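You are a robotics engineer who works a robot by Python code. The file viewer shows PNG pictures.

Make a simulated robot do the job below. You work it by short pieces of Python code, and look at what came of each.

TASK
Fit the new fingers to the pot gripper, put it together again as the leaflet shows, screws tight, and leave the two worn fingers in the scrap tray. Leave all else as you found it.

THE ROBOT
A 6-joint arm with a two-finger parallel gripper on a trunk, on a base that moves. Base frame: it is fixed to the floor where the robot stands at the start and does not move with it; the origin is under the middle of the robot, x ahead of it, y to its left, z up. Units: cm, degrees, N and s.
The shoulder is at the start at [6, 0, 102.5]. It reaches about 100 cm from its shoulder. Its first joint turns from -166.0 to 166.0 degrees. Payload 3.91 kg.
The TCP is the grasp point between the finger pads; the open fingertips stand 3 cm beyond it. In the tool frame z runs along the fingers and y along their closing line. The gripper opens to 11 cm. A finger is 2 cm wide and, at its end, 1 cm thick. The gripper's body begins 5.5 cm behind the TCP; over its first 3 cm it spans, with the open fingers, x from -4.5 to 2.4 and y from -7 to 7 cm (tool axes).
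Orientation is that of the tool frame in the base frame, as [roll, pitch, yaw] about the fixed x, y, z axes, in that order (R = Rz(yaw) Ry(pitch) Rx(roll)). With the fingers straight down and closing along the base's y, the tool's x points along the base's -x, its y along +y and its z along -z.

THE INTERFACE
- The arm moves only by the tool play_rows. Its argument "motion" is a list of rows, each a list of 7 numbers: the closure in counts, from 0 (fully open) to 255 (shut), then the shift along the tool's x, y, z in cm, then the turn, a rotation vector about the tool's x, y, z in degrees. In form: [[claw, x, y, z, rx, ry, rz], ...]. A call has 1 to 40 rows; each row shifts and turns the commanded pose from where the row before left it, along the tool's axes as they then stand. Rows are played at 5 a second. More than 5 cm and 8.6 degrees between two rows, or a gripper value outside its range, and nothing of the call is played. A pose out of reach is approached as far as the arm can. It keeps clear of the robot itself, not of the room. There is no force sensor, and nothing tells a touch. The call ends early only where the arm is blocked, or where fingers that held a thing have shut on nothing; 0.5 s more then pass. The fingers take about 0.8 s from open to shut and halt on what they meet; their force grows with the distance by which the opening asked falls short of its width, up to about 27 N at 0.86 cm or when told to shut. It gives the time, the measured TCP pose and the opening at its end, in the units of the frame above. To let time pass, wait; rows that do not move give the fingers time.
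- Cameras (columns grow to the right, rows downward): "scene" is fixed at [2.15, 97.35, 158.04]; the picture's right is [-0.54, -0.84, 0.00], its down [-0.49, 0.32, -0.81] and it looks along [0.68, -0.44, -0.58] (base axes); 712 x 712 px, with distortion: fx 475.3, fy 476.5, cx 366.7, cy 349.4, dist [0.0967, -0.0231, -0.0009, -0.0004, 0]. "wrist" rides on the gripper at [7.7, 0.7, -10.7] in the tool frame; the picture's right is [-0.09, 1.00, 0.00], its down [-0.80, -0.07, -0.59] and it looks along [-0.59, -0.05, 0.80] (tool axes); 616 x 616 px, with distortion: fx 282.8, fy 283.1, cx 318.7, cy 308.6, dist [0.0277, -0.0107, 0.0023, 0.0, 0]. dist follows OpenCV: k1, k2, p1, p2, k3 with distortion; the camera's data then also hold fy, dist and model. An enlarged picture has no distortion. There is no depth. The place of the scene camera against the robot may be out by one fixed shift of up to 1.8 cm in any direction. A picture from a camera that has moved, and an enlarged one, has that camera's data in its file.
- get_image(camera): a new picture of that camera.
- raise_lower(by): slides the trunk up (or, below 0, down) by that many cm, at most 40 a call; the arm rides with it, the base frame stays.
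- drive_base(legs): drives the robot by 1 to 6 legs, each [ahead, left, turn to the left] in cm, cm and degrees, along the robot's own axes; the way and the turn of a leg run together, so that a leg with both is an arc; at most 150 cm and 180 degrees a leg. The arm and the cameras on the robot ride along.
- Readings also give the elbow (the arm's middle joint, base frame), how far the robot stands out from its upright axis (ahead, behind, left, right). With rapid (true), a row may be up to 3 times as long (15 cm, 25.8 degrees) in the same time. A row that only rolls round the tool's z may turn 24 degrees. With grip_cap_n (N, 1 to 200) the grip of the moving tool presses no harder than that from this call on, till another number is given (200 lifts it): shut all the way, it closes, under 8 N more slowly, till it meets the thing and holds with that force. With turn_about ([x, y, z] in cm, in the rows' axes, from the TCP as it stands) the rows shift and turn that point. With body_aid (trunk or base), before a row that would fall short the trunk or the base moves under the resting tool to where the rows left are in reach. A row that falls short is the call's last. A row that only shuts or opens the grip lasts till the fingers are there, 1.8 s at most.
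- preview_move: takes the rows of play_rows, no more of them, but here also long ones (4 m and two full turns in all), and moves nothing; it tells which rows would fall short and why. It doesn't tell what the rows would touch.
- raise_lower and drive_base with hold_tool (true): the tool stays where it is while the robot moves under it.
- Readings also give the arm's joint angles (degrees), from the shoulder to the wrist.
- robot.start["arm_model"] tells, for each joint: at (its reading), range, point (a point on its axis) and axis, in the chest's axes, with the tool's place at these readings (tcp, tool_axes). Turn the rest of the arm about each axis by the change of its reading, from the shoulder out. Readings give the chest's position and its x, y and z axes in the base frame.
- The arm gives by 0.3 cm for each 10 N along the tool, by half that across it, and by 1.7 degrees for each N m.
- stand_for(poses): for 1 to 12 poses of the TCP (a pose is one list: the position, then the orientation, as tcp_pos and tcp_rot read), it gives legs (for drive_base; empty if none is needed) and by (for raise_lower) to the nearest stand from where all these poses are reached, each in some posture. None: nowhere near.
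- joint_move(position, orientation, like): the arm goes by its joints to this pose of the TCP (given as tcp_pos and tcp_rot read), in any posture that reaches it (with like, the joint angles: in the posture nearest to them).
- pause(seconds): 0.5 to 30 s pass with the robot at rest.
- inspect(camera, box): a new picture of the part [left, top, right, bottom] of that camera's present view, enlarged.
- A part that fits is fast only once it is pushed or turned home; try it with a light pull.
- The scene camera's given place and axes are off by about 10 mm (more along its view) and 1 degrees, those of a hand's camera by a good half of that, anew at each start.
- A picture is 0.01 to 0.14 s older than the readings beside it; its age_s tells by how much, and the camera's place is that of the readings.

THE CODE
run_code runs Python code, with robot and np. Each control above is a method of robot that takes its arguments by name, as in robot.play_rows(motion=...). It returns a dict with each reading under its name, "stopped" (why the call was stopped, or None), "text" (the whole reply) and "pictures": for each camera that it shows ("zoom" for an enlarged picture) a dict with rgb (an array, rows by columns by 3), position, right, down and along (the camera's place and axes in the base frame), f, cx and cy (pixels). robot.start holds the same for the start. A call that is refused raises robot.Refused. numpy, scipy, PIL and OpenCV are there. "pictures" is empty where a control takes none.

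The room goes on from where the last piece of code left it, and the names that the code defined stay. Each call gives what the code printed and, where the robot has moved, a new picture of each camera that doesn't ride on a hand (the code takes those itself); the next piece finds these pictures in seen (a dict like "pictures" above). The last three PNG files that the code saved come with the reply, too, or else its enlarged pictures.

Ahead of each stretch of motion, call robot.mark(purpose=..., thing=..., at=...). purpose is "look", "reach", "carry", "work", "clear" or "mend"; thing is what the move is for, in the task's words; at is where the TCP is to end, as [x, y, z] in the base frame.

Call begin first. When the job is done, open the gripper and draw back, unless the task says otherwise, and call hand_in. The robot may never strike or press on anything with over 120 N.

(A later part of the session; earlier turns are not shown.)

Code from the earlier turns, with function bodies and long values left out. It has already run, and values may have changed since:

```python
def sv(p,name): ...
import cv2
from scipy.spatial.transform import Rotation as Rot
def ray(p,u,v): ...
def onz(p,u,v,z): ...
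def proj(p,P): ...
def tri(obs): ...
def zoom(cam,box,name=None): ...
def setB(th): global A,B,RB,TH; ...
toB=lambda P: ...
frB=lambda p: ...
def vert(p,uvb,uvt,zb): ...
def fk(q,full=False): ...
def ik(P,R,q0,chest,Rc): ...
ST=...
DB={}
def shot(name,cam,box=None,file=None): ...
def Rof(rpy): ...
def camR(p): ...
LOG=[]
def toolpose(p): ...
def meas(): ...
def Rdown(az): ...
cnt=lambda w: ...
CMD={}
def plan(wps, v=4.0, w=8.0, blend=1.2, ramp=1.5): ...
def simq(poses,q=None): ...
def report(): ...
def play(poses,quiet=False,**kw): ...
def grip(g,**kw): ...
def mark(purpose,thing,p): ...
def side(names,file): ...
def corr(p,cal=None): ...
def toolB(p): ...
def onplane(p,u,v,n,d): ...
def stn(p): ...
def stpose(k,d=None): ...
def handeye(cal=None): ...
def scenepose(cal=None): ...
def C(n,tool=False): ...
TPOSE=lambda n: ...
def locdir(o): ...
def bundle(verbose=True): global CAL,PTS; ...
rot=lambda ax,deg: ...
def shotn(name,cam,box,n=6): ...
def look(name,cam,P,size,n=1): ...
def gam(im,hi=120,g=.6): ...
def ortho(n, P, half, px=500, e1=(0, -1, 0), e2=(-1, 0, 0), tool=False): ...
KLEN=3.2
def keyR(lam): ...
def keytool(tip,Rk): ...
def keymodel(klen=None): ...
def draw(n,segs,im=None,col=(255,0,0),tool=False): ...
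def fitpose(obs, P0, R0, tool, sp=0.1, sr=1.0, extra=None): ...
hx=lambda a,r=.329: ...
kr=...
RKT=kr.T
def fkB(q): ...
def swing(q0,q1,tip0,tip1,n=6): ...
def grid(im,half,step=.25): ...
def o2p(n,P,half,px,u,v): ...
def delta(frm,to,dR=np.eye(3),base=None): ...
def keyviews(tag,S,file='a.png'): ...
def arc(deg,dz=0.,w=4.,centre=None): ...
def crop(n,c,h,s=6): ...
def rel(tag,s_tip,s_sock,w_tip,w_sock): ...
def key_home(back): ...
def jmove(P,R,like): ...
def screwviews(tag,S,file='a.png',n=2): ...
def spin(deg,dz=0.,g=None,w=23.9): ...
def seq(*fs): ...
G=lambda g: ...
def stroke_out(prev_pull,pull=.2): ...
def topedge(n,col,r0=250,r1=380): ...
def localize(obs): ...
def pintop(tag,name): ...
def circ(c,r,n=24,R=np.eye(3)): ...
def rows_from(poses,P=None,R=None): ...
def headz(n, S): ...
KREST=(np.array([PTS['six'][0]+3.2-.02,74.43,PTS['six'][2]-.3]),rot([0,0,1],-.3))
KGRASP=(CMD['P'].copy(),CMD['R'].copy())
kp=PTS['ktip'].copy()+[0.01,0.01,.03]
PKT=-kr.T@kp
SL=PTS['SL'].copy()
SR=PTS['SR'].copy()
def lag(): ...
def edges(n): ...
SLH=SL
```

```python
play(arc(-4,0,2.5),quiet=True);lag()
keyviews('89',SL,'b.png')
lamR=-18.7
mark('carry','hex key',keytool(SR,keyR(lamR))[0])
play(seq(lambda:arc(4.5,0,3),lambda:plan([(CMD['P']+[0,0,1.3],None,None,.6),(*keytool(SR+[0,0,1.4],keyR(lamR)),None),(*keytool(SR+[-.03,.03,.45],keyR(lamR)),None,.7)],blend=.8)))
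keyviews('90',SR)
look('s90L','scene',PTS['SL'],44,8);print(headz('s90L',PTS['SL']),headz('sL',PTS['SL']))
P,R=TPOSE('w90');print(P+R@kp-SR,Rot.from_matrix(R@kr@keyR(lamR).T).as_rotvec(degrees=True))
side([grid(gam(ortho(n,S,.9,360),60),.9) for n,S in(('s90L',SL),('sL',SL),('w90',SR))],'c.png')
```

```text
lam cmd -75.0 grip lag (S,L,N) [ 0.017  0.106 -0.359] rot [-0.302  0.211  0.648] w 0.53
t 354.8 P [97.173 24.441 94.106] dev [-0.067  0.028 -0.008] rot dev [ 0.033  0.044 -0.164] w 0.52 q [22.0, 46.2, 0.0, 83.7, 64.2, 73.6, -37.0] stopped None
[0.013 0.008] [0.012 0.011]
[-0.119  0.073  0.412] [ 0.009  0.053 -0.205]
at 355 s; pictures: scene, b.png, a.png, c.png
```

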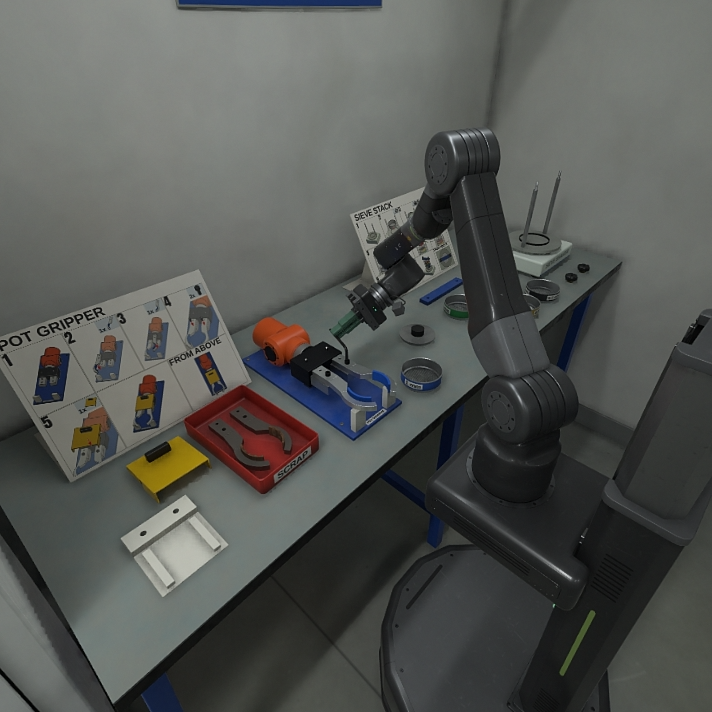

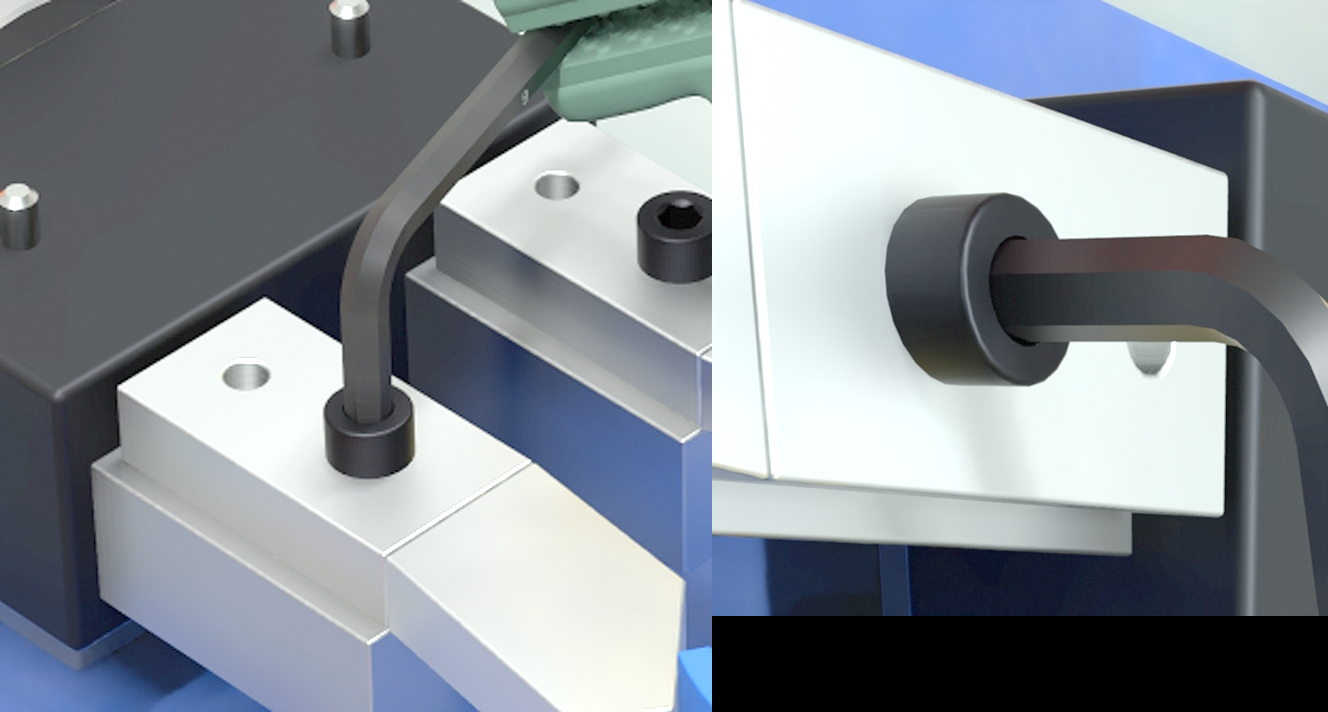

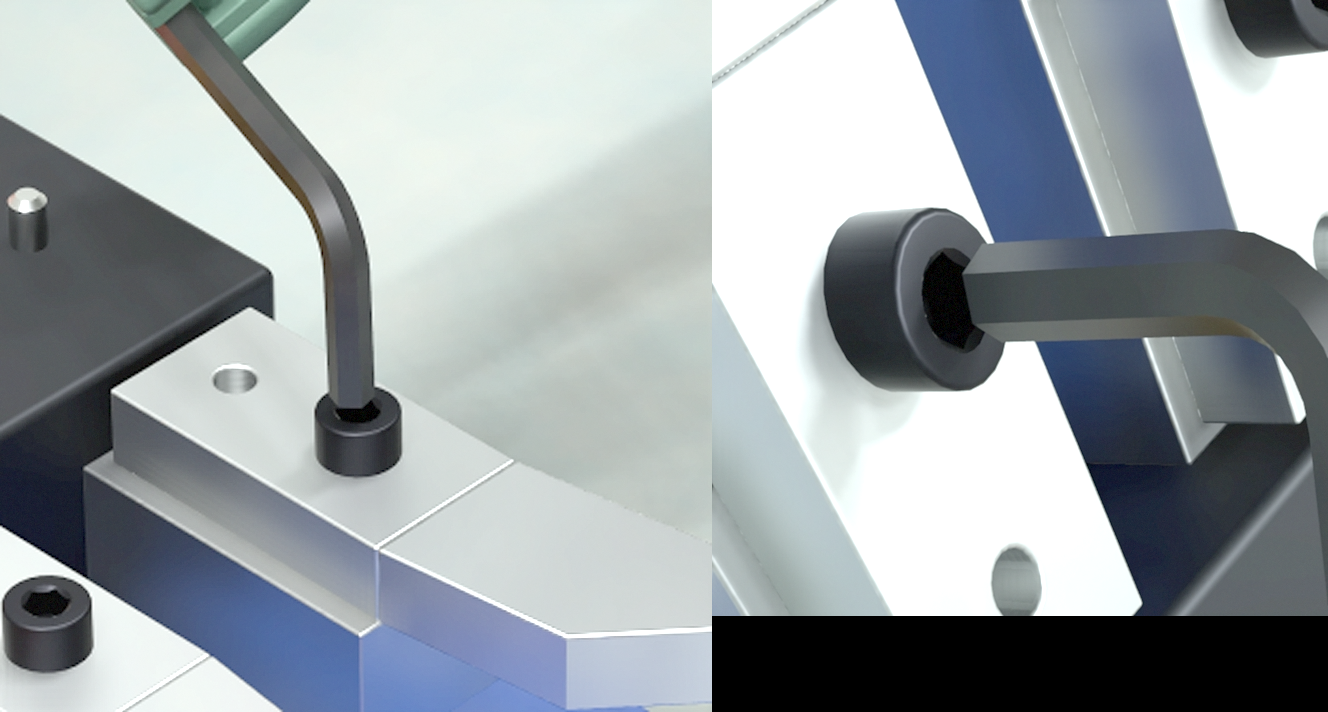

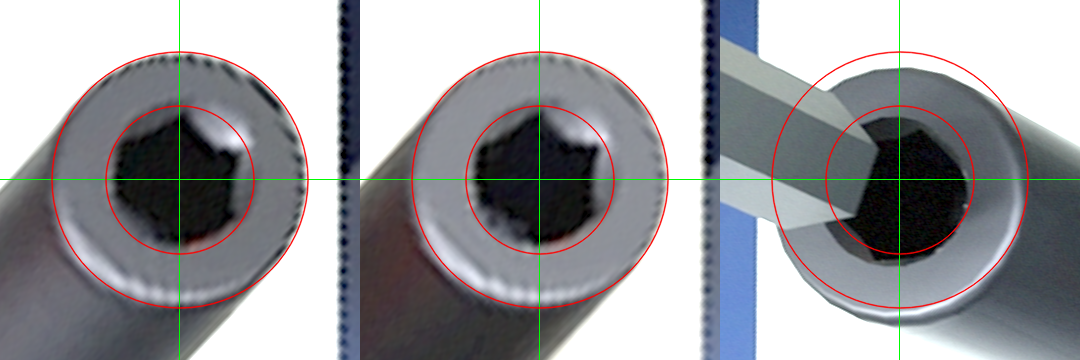

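```python
def regz(n1,n2,S):
    px=120;s=(np.arange(px)-(px-1)/2)*1.2/px;U,V=np.meshgrid(s,s);m=np.hypot(U,V)<.5
    a=cv2.GaussianBlur(ortho(n1,S,.6,px).mean(2),(0,0),2.5)
    def res(x):
        b=cv2.GaussianBlur(ortho(n2,S+[x[1]*.66,x[1]*.75,x[0]],.6,px).mean(2),(0,0),2.5);A=np.c_[b[m],np.ones(m.sum())];return A@np.linalg.lstsq(A,a[m],rcond=None)[0]-a[m]
    best=min(((res([z,y])**2).mean(),z,y) for z in np.arange(-.04,.041,.002) for y in(-.01,-.005,0,.005,.01))
    return np.round(best,4)
print(regz('sL','s90L',SL),regz('s11','s90L',SL),regz('sR','s90L',SL),regz('sL','s11',SL),regz('sL','sR',SL),regz('sL','s90',SL))
look('w90L','wrist',SL,104,6)
side([grid(gam(ortho('w90L',SL,.9,480),60),.9),gam(DB['w90L']['f32'],100)],'a.png')
```

```text
[ 6.412 -0.01  -0.005] [ 4.54  -0.002 -0.01 ] [ 7.258 -0.012  0.   ] [ 3.675 -0.008  0.   ] [ 0.412  0.002 -0.005] [ 7.045 -0.01   0.   ]
at 355 s; pictures: a.png
```

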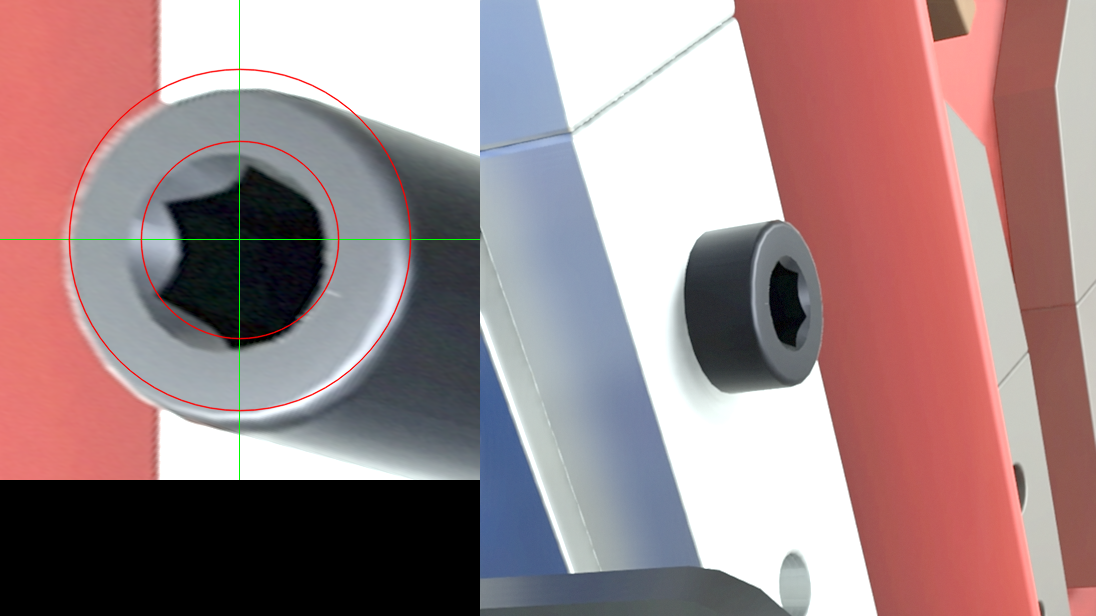

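```python
for S in (SR,SL):
    Q,e=simq([(*keytool(S-[0,0,.4],keyR(l)),0) for l in range(-20,-121,-10)]);print(Q[:,4].round(0),Q[:,5].round(0),e)
d=rel('90',(351.5,394),(358,410),(281,292),(243,299.5))
mark('work','right screw',CMD['P']-d-[0,0,.42])
P0=CMD['P'].copy()
play(plan([(P0+[-.8*d[0],-.8*d[1],-d[2]+.08],None,None,.3)]))
keyviews('91',SR)
```

```text
[ 65.  71.  77.  86.  96. 109. 125. 144. 164. 164. 164.] [73. 66. 60. 53. 48. 44. 42. 44. 48. 47. 44.] 7.994907224437235
[ 70.  76.  84.  94. 106. 122. 141. 162. 164. 164. 164.] [67. 61. 54. 49. 44. 42. 42. 46. 46. 44. 39.] 11.353030246855763
tip-socket [0.013 0.108 0.34 ] [0.034, 0.034] [0.022, 0.022]
t 355.7 P [97.156 24.271 93.69 ] dev [-0.074 -0.056 -0.163] rot dev [ 0.018  0.068 -0.146] w 0.52 q [22.1, 46.5, 0.0, 83.7, 64.2, 73.6, -37.3] stopped None
at 356 s; pictures: scene, a.png
```

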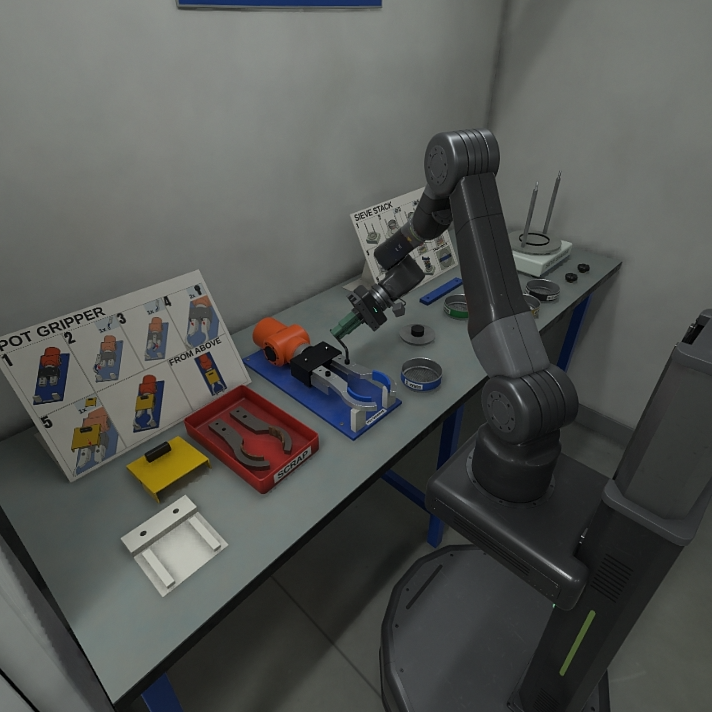

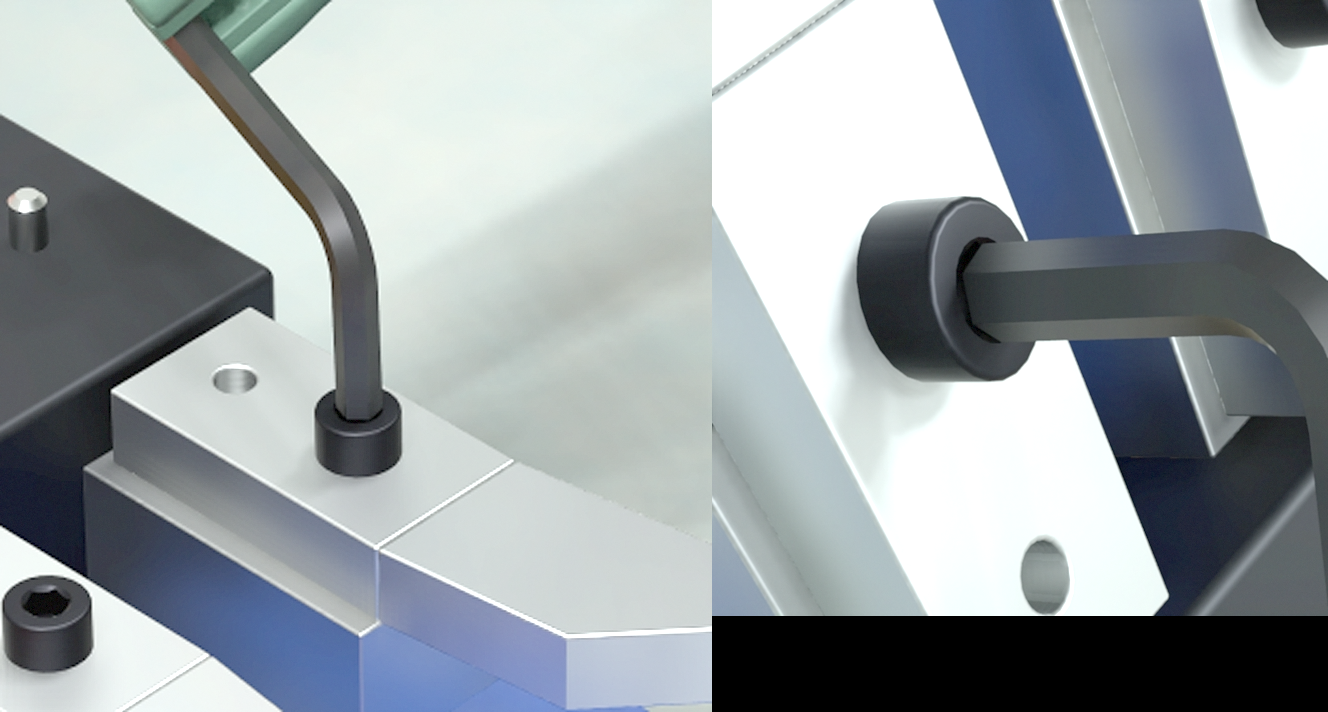

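```python
play(plan([(CMD['P']+[0,0,-.5],None,None,.3)]))
keyviews('92',SR);lag();print(CMD['P']+CMD['R']@kp-SR)
```

```text
t 356.6 P [97.226 24.354 93.363] dev [-0.004  0.027  0.01 ] rot dev [ 0.01   0.102 -0.149] w 0.52 q [22.1, 47.1, 0.0, 83.6, 64.3, 73.4, -37.7] stopped None
lam cmd -18.7 grip lag (S,L,N) [-0.022  0.012 -0.034] rot [ 0.191 -0.024 -0.127] w 0.52
[-0.04  -0.057 -0.31 ]
at 357 s; pictures: scene, a.png
```

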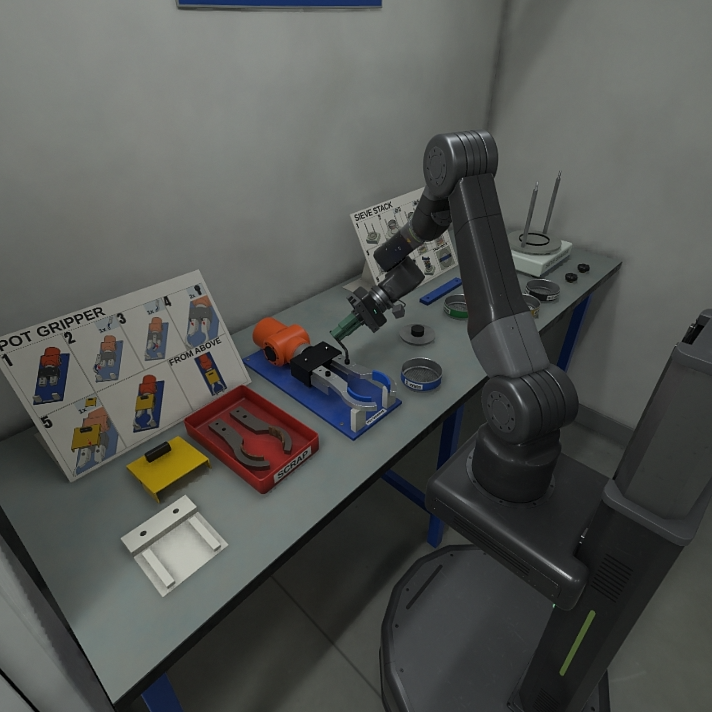

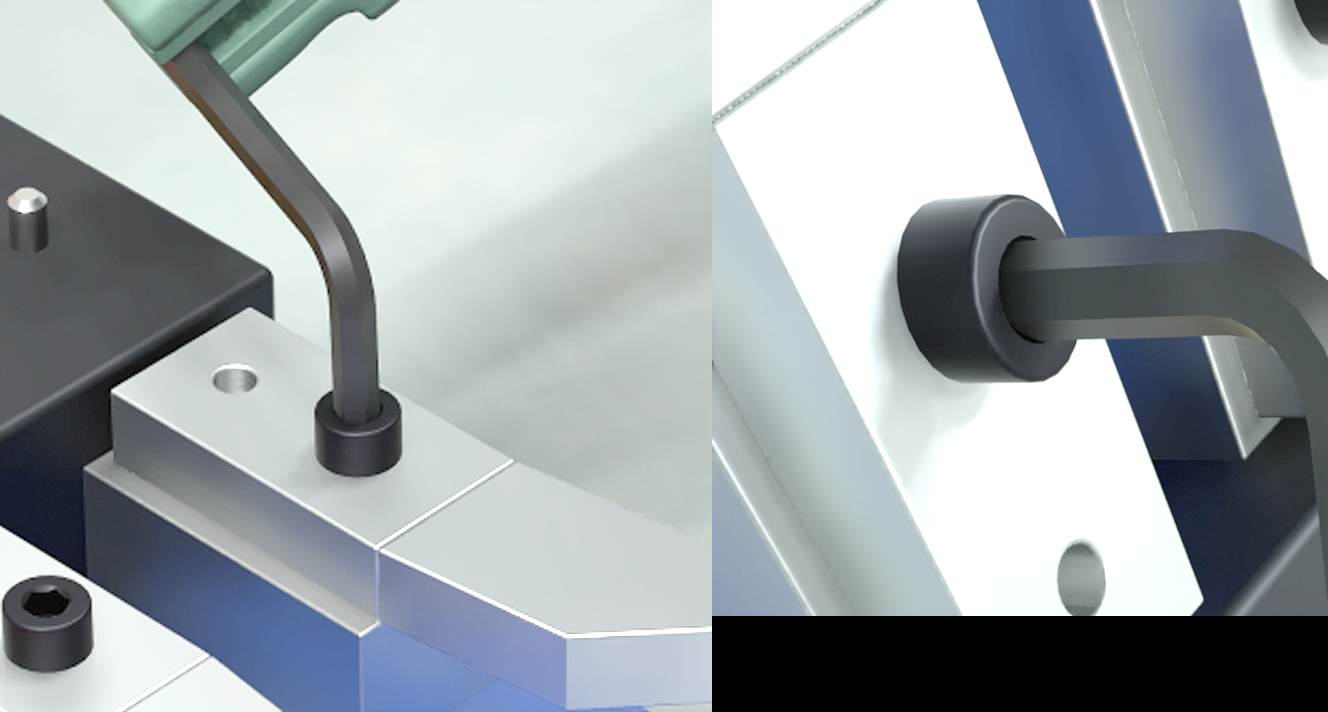

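```python
TT={'c':CMD['P']+CMD['R']@kp+[0,0,-.1],'lam':lamR,'s':0.}
def tighten(lam,s,w=3.5):
    n=max(1,int(np.ceil(max(abs(lam-TT['lam'])/w,abs(s-TT['s'])/.3))));out=[]
    for i in range(1,n+1):
        l=TT['lam']+(lam-TT['lam'])*i/n;ss=TT['s']+(s-TT['s'])*i/n;K=keyR(l)
        out.append((*keytool(TT['c']+ss*K[:,2]+[0,0,-.25*max(ss,0)],K),255))
    TT['lam'],TT['s']=lam,s;return out
play(tighten(-60,.28),quiet=True);lag()
keyviews('93',SR);shotn('w93c','wrist',[265,215,375,325],2)
side([gam(DB[n]['rgb'],160)[:,150:470] for n in('w81c','w88c','w93c')],'b.png')
```

```text
lam cmd -60.0 grip lag (S,L,N) [-0.177 -0.059 -0.397] rot [0.041 0.572 0.297] w 0.52
at 359 s; pictures: scene, a.png, b.png
```

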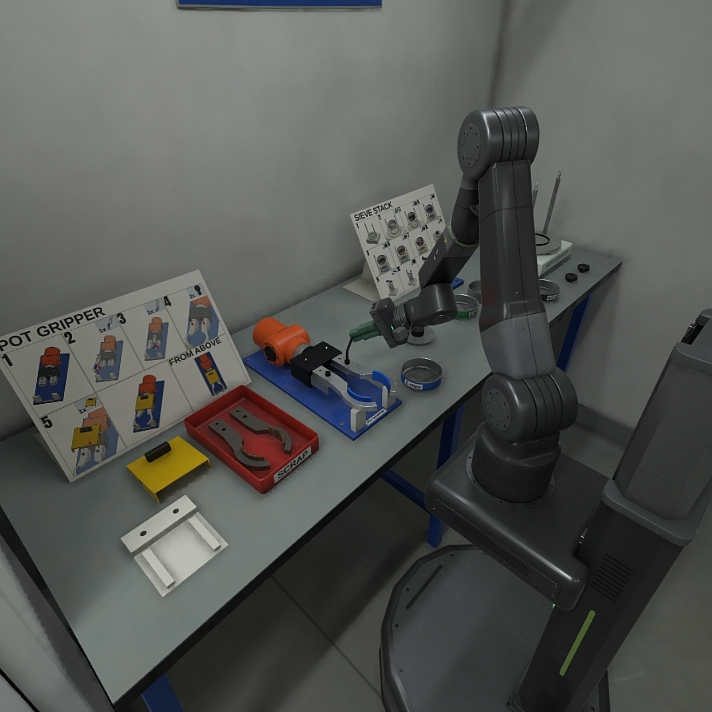

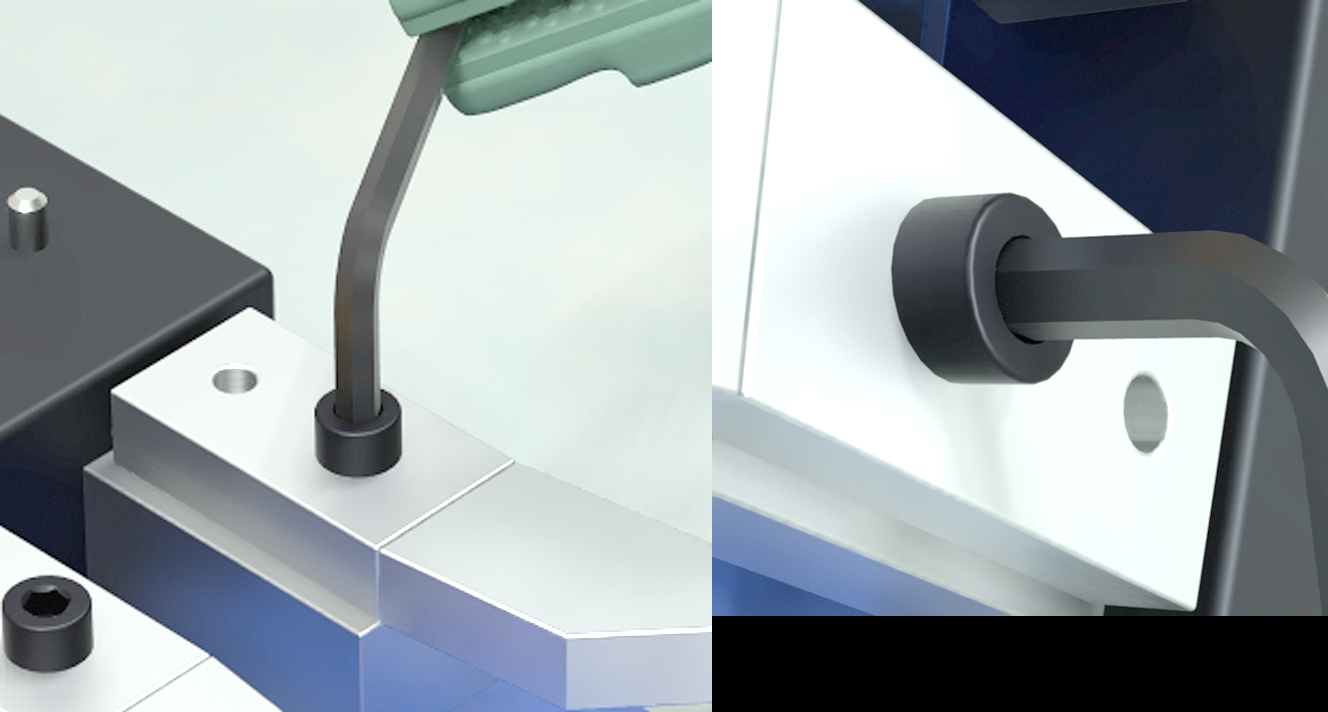

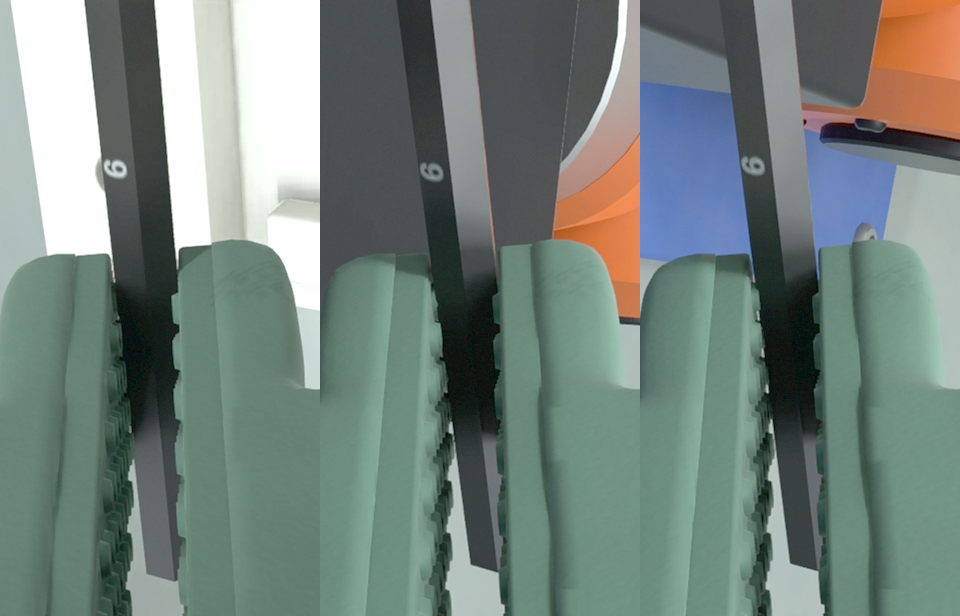

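```python
def keyslip(n):
    shotn(n,'wrist',[265,215,375,325],1);g=DB[n]['f32'].mean(2);t=DB['w81c']['f32'].mean(2)[154:184,254:278]
    m=cv2.matchTemplate(g[120:230,235:300],t,cv2.TM_CCOEFF_NORMED);y,x=np.unravel_index(m.argmax(),m.shape)
    col=g[535:595,303:309].mean(1);e=535+np.argmax(np.diff(col))
    print('six',y+120-154,'end',e);return y+120-154,e
for i in range(3):
    play(tighten(TT['lam']-5,TT['s']+.04),quiet=True);d,rv=lag();s6,e=keyslip('w94c')
    if d[2]<-TT['s']-.3 or e<561: break
keyviews('94',SR)
side([gam(DB[n]['rgb'],160)[:,150:470] for n in('w81c','w93c','w94c')],'b.png')
```

```text
lam cmd -65.0 grip lag (S,L,N) [-0.174 -0.048 -0.348] rot [-0.24   0.598  0.362] w 0.52
six -4 end 564
lam cmd -70.0 grip lag (S,L,N) [-0.076 -0.041 -0.512] rot [-0.207  0.583  0.485] w 0.52
six -4 end 563
lam cmd -75.0 grip lag (S,L,N) [-0.156 -0.113 -0.475] rot [-0.227  0.484  0.282] w 0.53
six -4 end 562
at 362 s; pictures: scene, a.png, b.png
```

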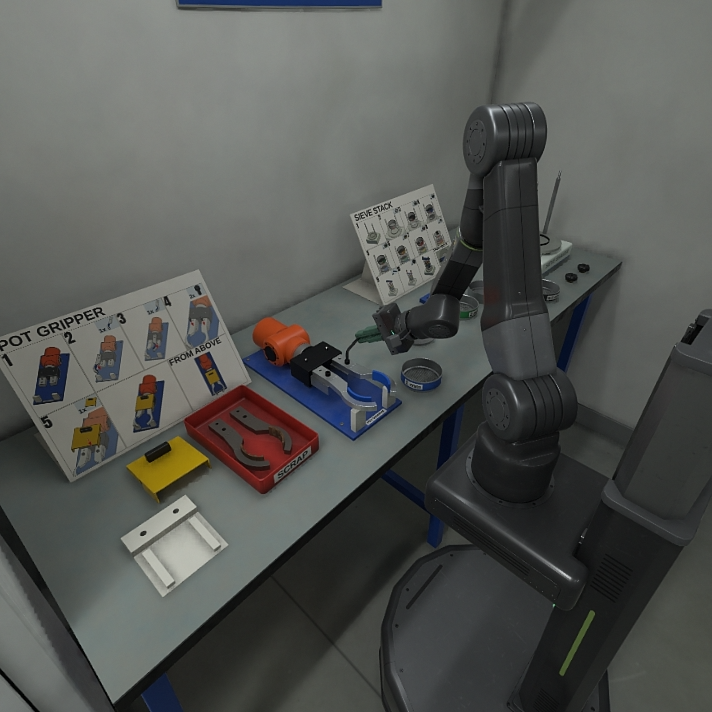

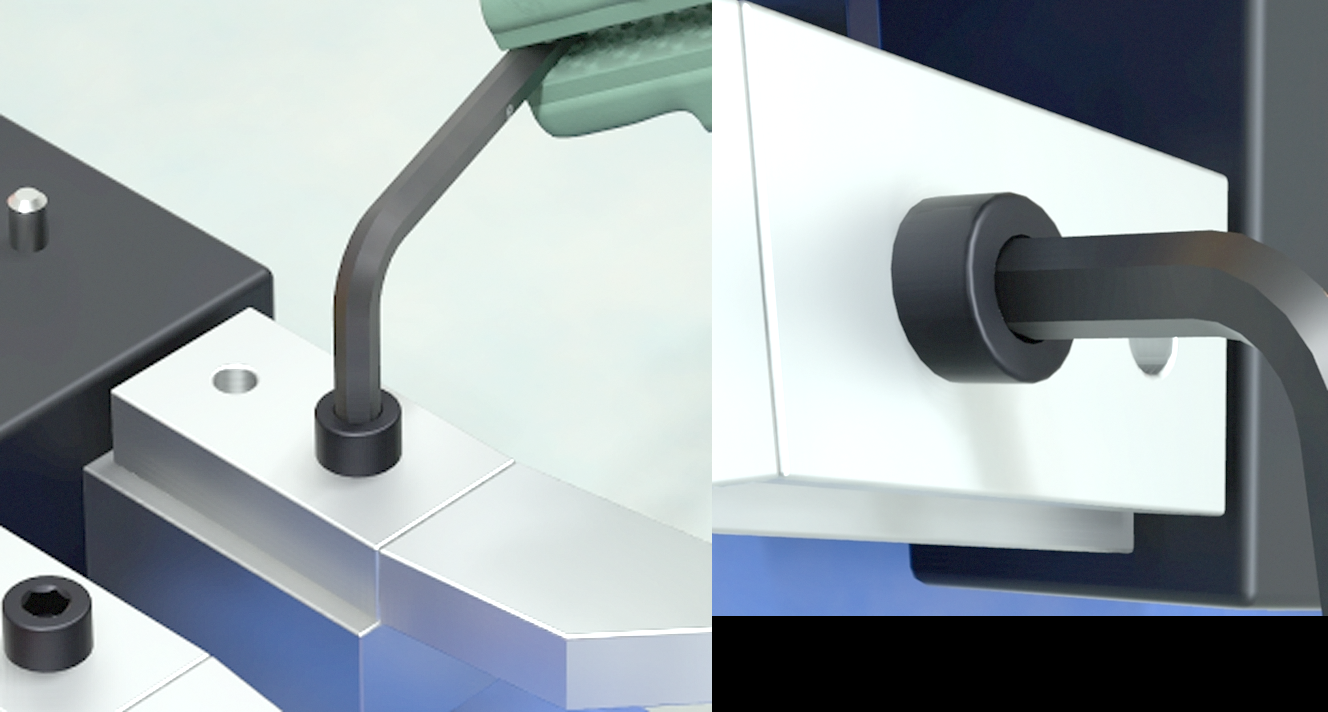

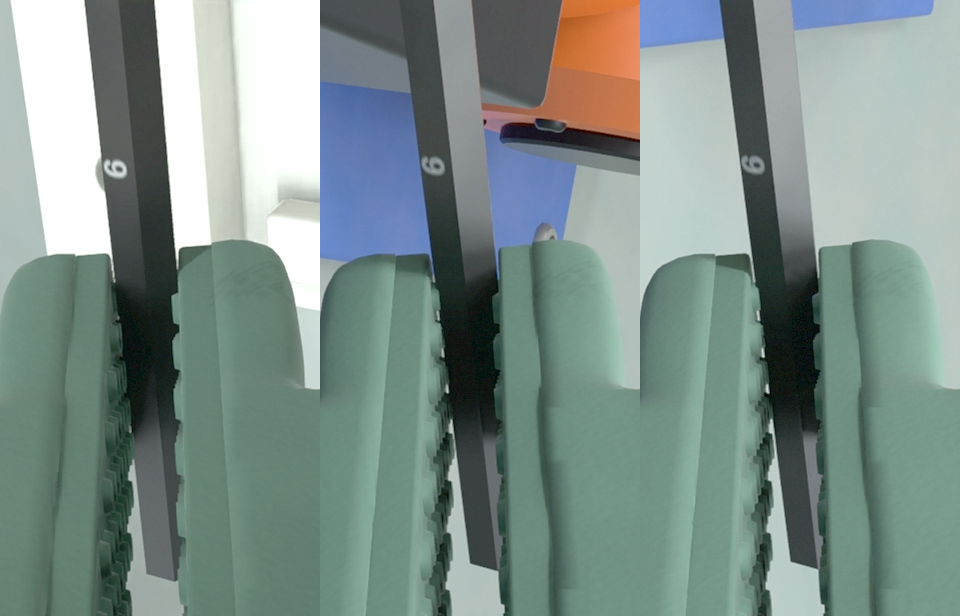

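```python
for i in range(3):
    play(tighten(TT['lam']-5,TT['s']+.04),quiet=True);d,rv=lag();s6,e=keyslip('w95c')
    if d[2]<-TT['s']-.28 or e<557 or d[2]>-TT['s']+.12: break
keyviews('95',SR)
side([gam(DB[n]['rgb'],160)[:,150:470] for n in('w81c','w94c','w95c')],'b.png');print(ST['joint angles'])
```

```text
lam cmd -80.0 grip lag (S,L,N) [-0.111 -0.011 -0.646] rot [-0.099  0.375  0.448] w 0.53
six -4 end 561
lam cmd -85.0 grip lag (S,L,N) [-0.192 -0.047 -0.706] rot [-0.5    0.685  0.491] w 0.53
six -5 end 559
lam cmd -90.0 grip lag (S,L,N) [-0.21   0.021 -0.725] rot [-0.463  0.918  0.633] w 0.53
six -6 end 557
[27.8, 35.8, 0.0, 126.1, 144.7, 45.6, -78.9]
at 364 s; pictures: scene, a.png, b.png
```

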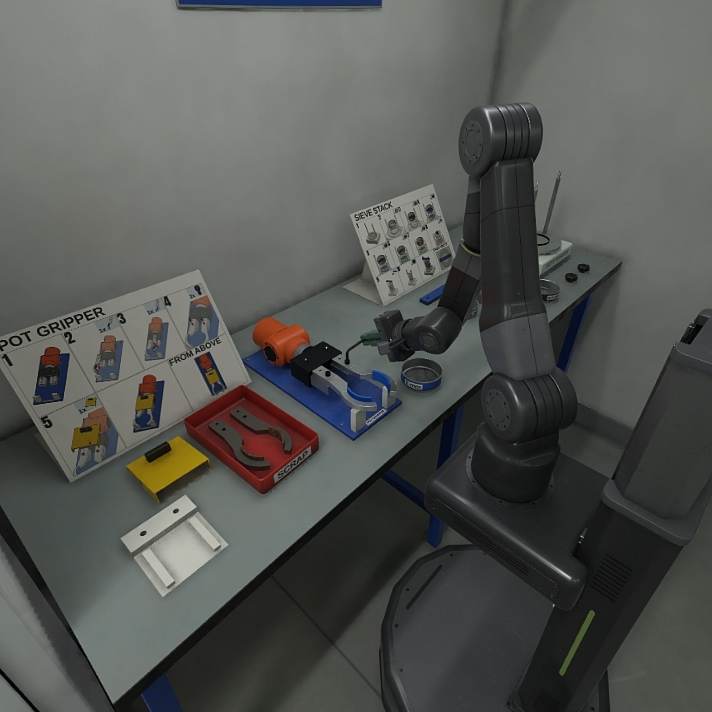

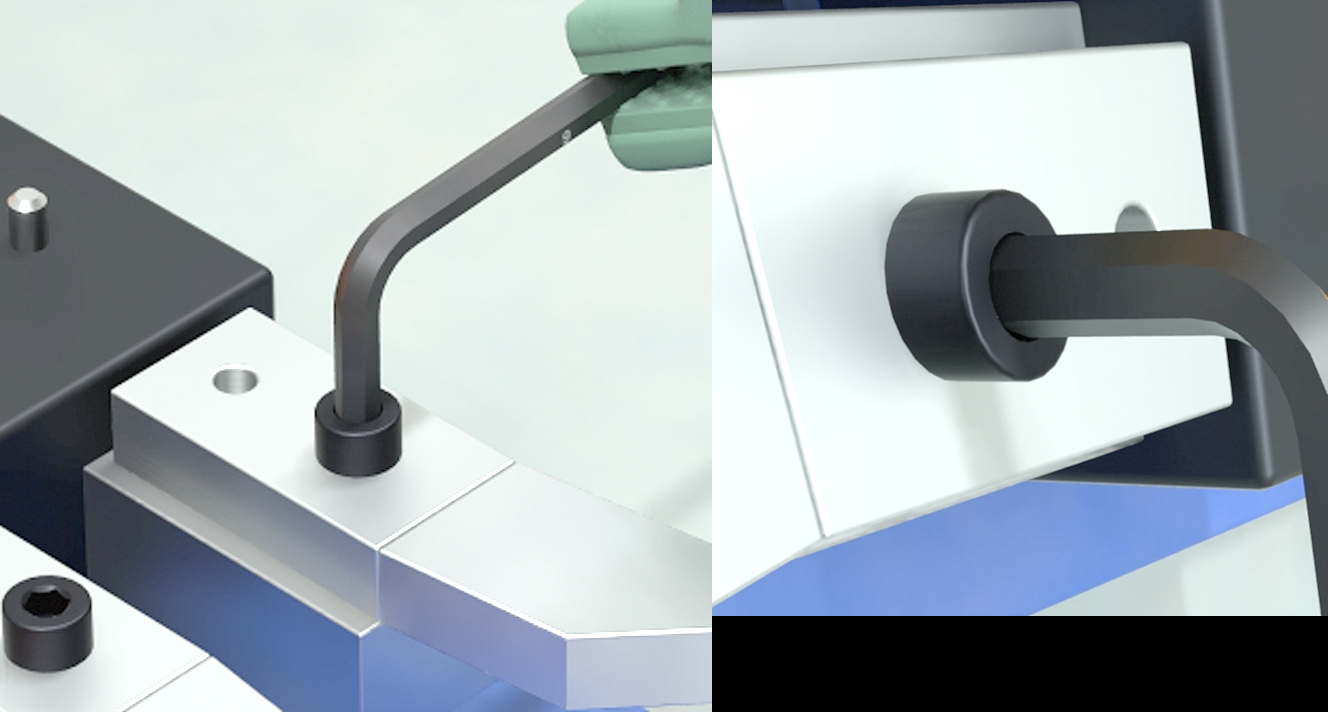

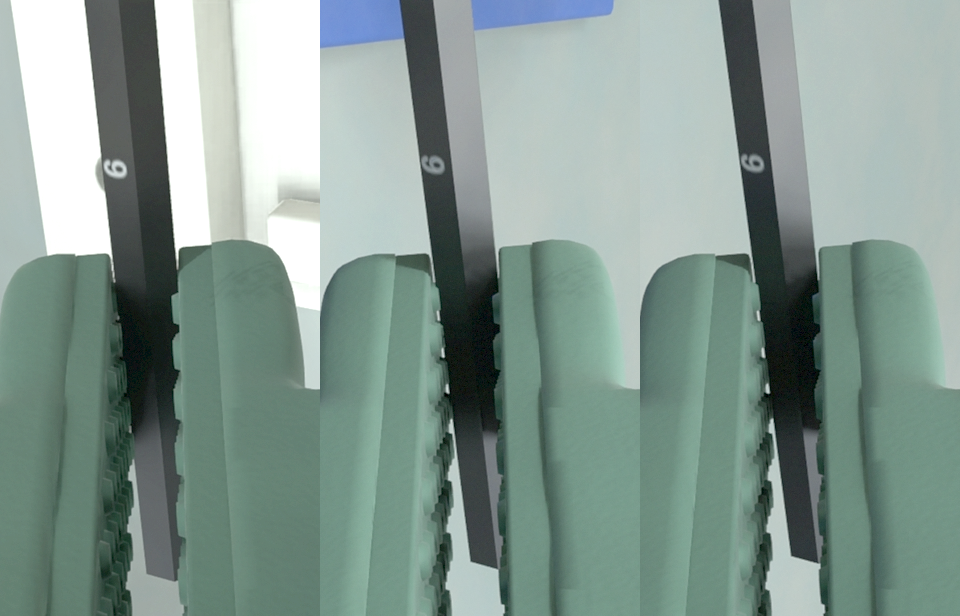

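```python
lamL=-5.
mark('carry','hex key',keytool(SL,keyR(lamL))[0])
play(seq(lambda:tighten(TT['lam']+3.5,0.),lambda:plan([(CMD['P']+[0,0,1.3],None,None,.6),(*keytool(SL+[0,0,1.5],keyR(lamL)),None),(*keytool(SL+[0,.02,.5],keyR(lamL)),None,.7)],blend=.8)))
keyviews('96',SL);keyslip('w96c')
look('s96R','scene',PTS['SR'],44,8);print(headz('s96R',PTS['SR']),headz('s71',PTS['SR']))
look('w96R','wrist',SR,120,3)
P,R=TPOSE('w96');print(P+R@kp-SL,Rot.from_matrix(R@kr@keyR(lamL).T).as_rotvec(degrees=True))
side([grid(gam(ortho(n,S,.9,360),60),.9) for n,S in(('s96R',SR),('w96R',SR),('w96',SL))],'b.png')
side([cv2.resize(gam(DB[n]['rgb'][295:335,305:335],100),None,fx=10,fy=10,interpolation=cv2.INTER_CUBIC) for n in('w11','w14f','w15f')]+[gam(DB[n]['rgb'],160)[216:,220:400] for n in('w10c','w20c','w81c','w96c')],'c.png')
```

```text
t 368.0 P [98.182 32.276 94.173] dev [0.037 0.033 0.023] rot dev [ 0.039  0.155 -0.034] w 0.0 q [12.2, 48.0, 0.0, 79.5, 61.5, 77.6, -36.3] stopped None
six 1 end 568
[0.001 0.003] [0.002 0.001]
[-0.008  0.086  0.554] [0.012 0.219 0.067]
at 369 s; pictures: scene, a.png, b.png, c.png
```

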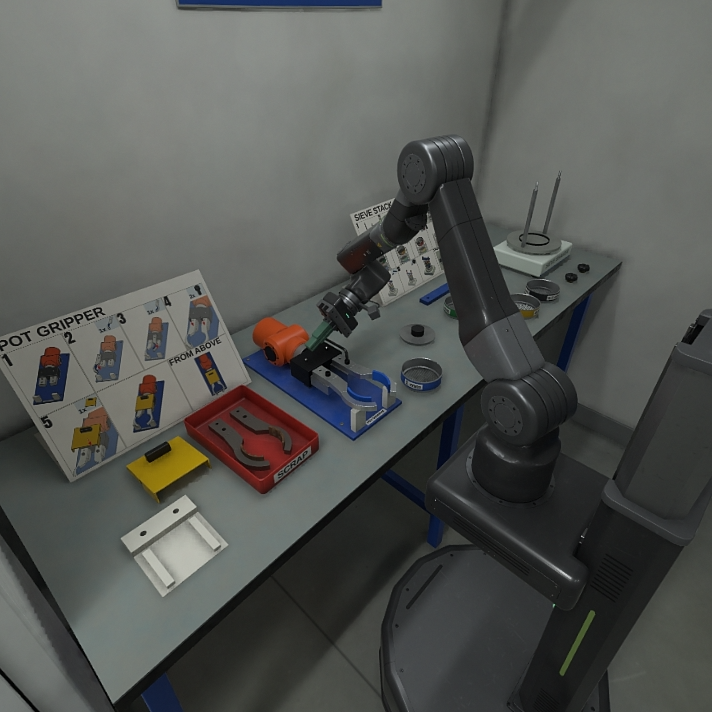

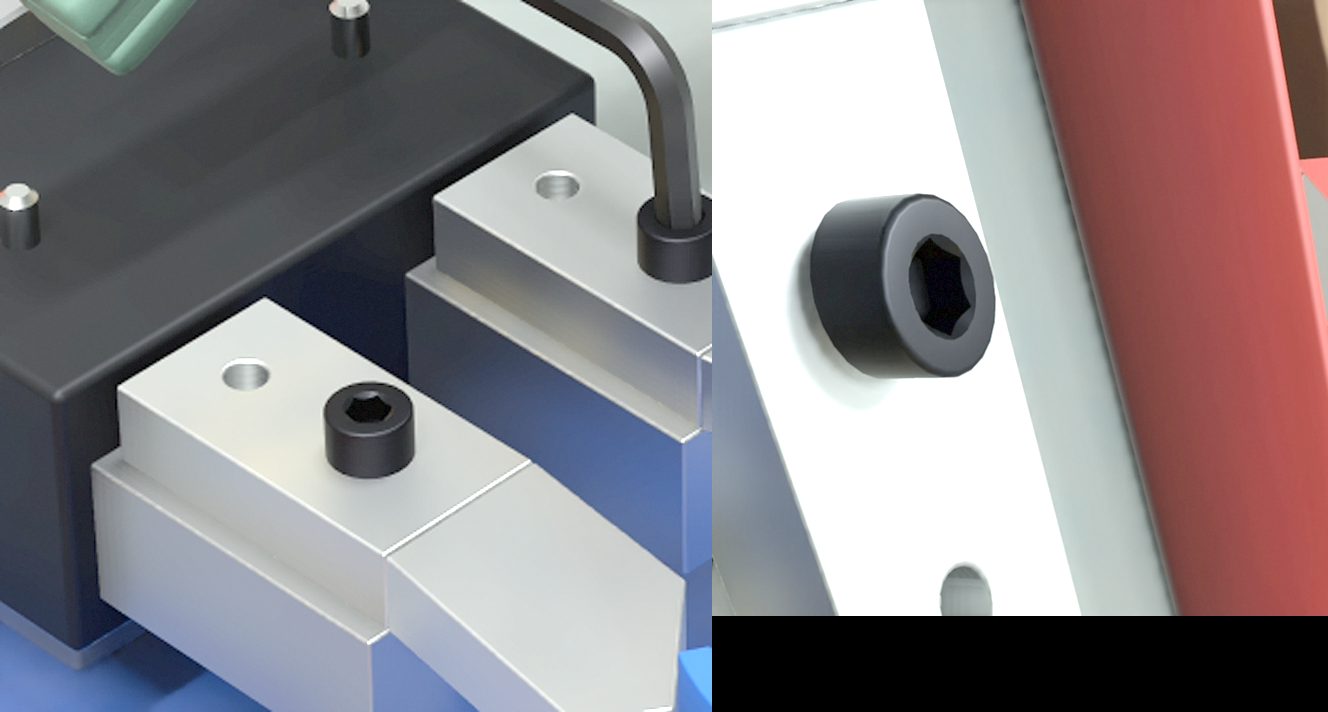

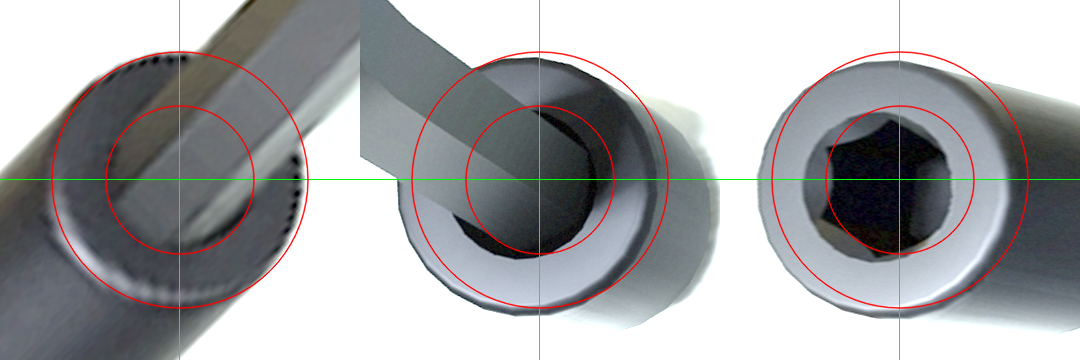

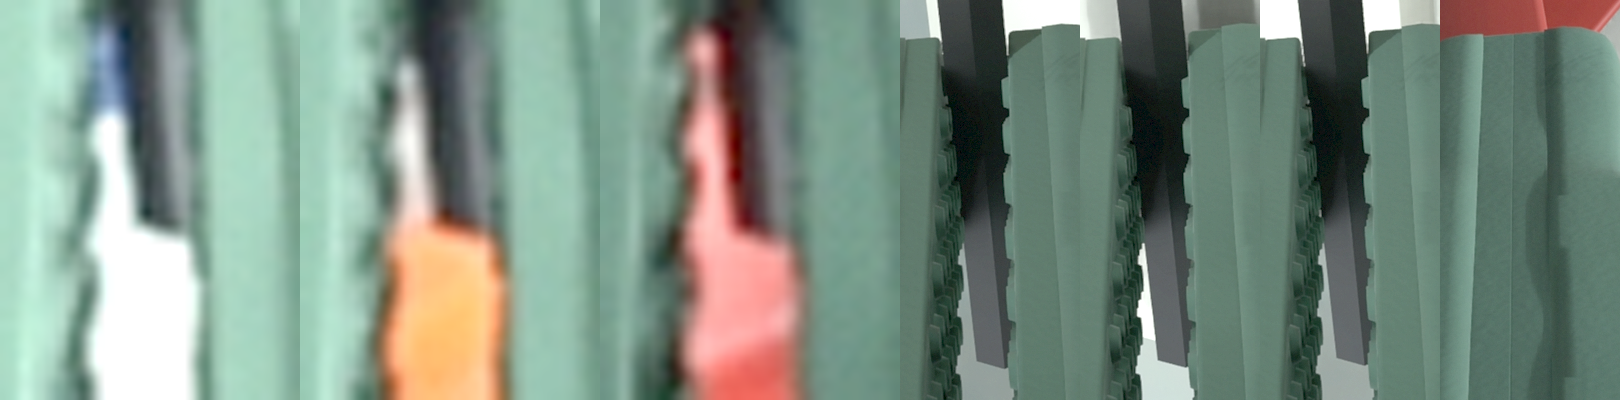

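```python
print(kp, kr, KLEN, KGRASP, KREST)
look('s100','scene',SR+[2,0,2],130,3)
shotn('w100','wrist',[0,0,616,616],2)
side([gam(DB['s100']['f32'],200),gam(DB['w100']['f32'],200)],'a.png')
```

```text
[ 6.582 -2.764  4.198] [[-0.001 -1.     0.008]
 [-0.865 -0.003 -0.501]
 [ 0.501 -0.007 -0.865]] 3.2 (array([79.476, 80.987, 83.773]), array([[-0.005, -0.866,  0.5  ],
       [-1.   ,  0.005, -0.003],
       [ 0.   , -0.5  , -0.866]])) (array([83.788, 74.43 , 81.521]), array([[ 1.   ,  0.005,  0.   ],
       [-0.005,  1.   ,  0.   ],
       [ 0.   ,  0.   ,  1.   ]]))
at 369 s; pictures: a.png
```

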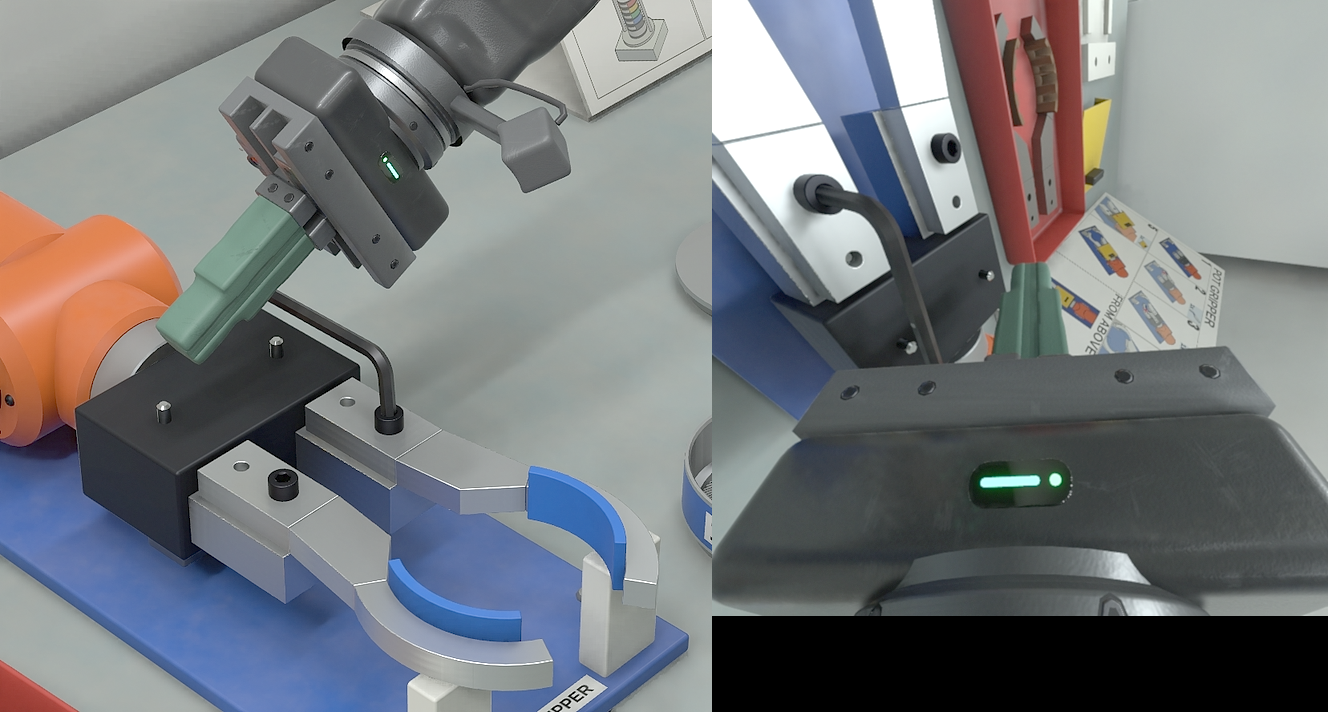

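```python
look('s100b','scene',SR+[3,0,2],50,4)
shotn('w100b','wrist',[60,150,280,370],3)
def ov(tip,K,names,file,hi=150):
    m=keymodel();segs=tip+m@K.T
    side([draw(n,segs,gam(DB[n]['f32'],hi)) for n in names],file)
side([gam(DB['s100b']['f32'],130),gam(DB['w100b']['f32'],130)],'a.png')
ov(SR+[0,0,-.41],keyR(-10),['s100b','w100b'],'b.png')
print(PKT,RKT)
print(len(LOG));
for l in LOG[-5:]: print(l[0],l[4])
```

```text
[-4.49   6.602  2.197] [[-0.001 -0.865  0.501]
 [-1.    -0.003 -0.007]
 [ 0.008 -0.501 -0.865]]
119
[91.277 21.697 93.21 ] [90.881 21.475 93.153]
[90.758 21.685 93.25 ] [90.23  21.565 93.143]
[90.308 21.82  93.33 ] [89.589 21.714 93.133]
[89.689 21.864 93.29 ] [88.964 21.922 93.123]
[98.132 32.354 94.17 ] [98.145 32.243 94.151]
at 369 s; pictures: a.png, b.png
```

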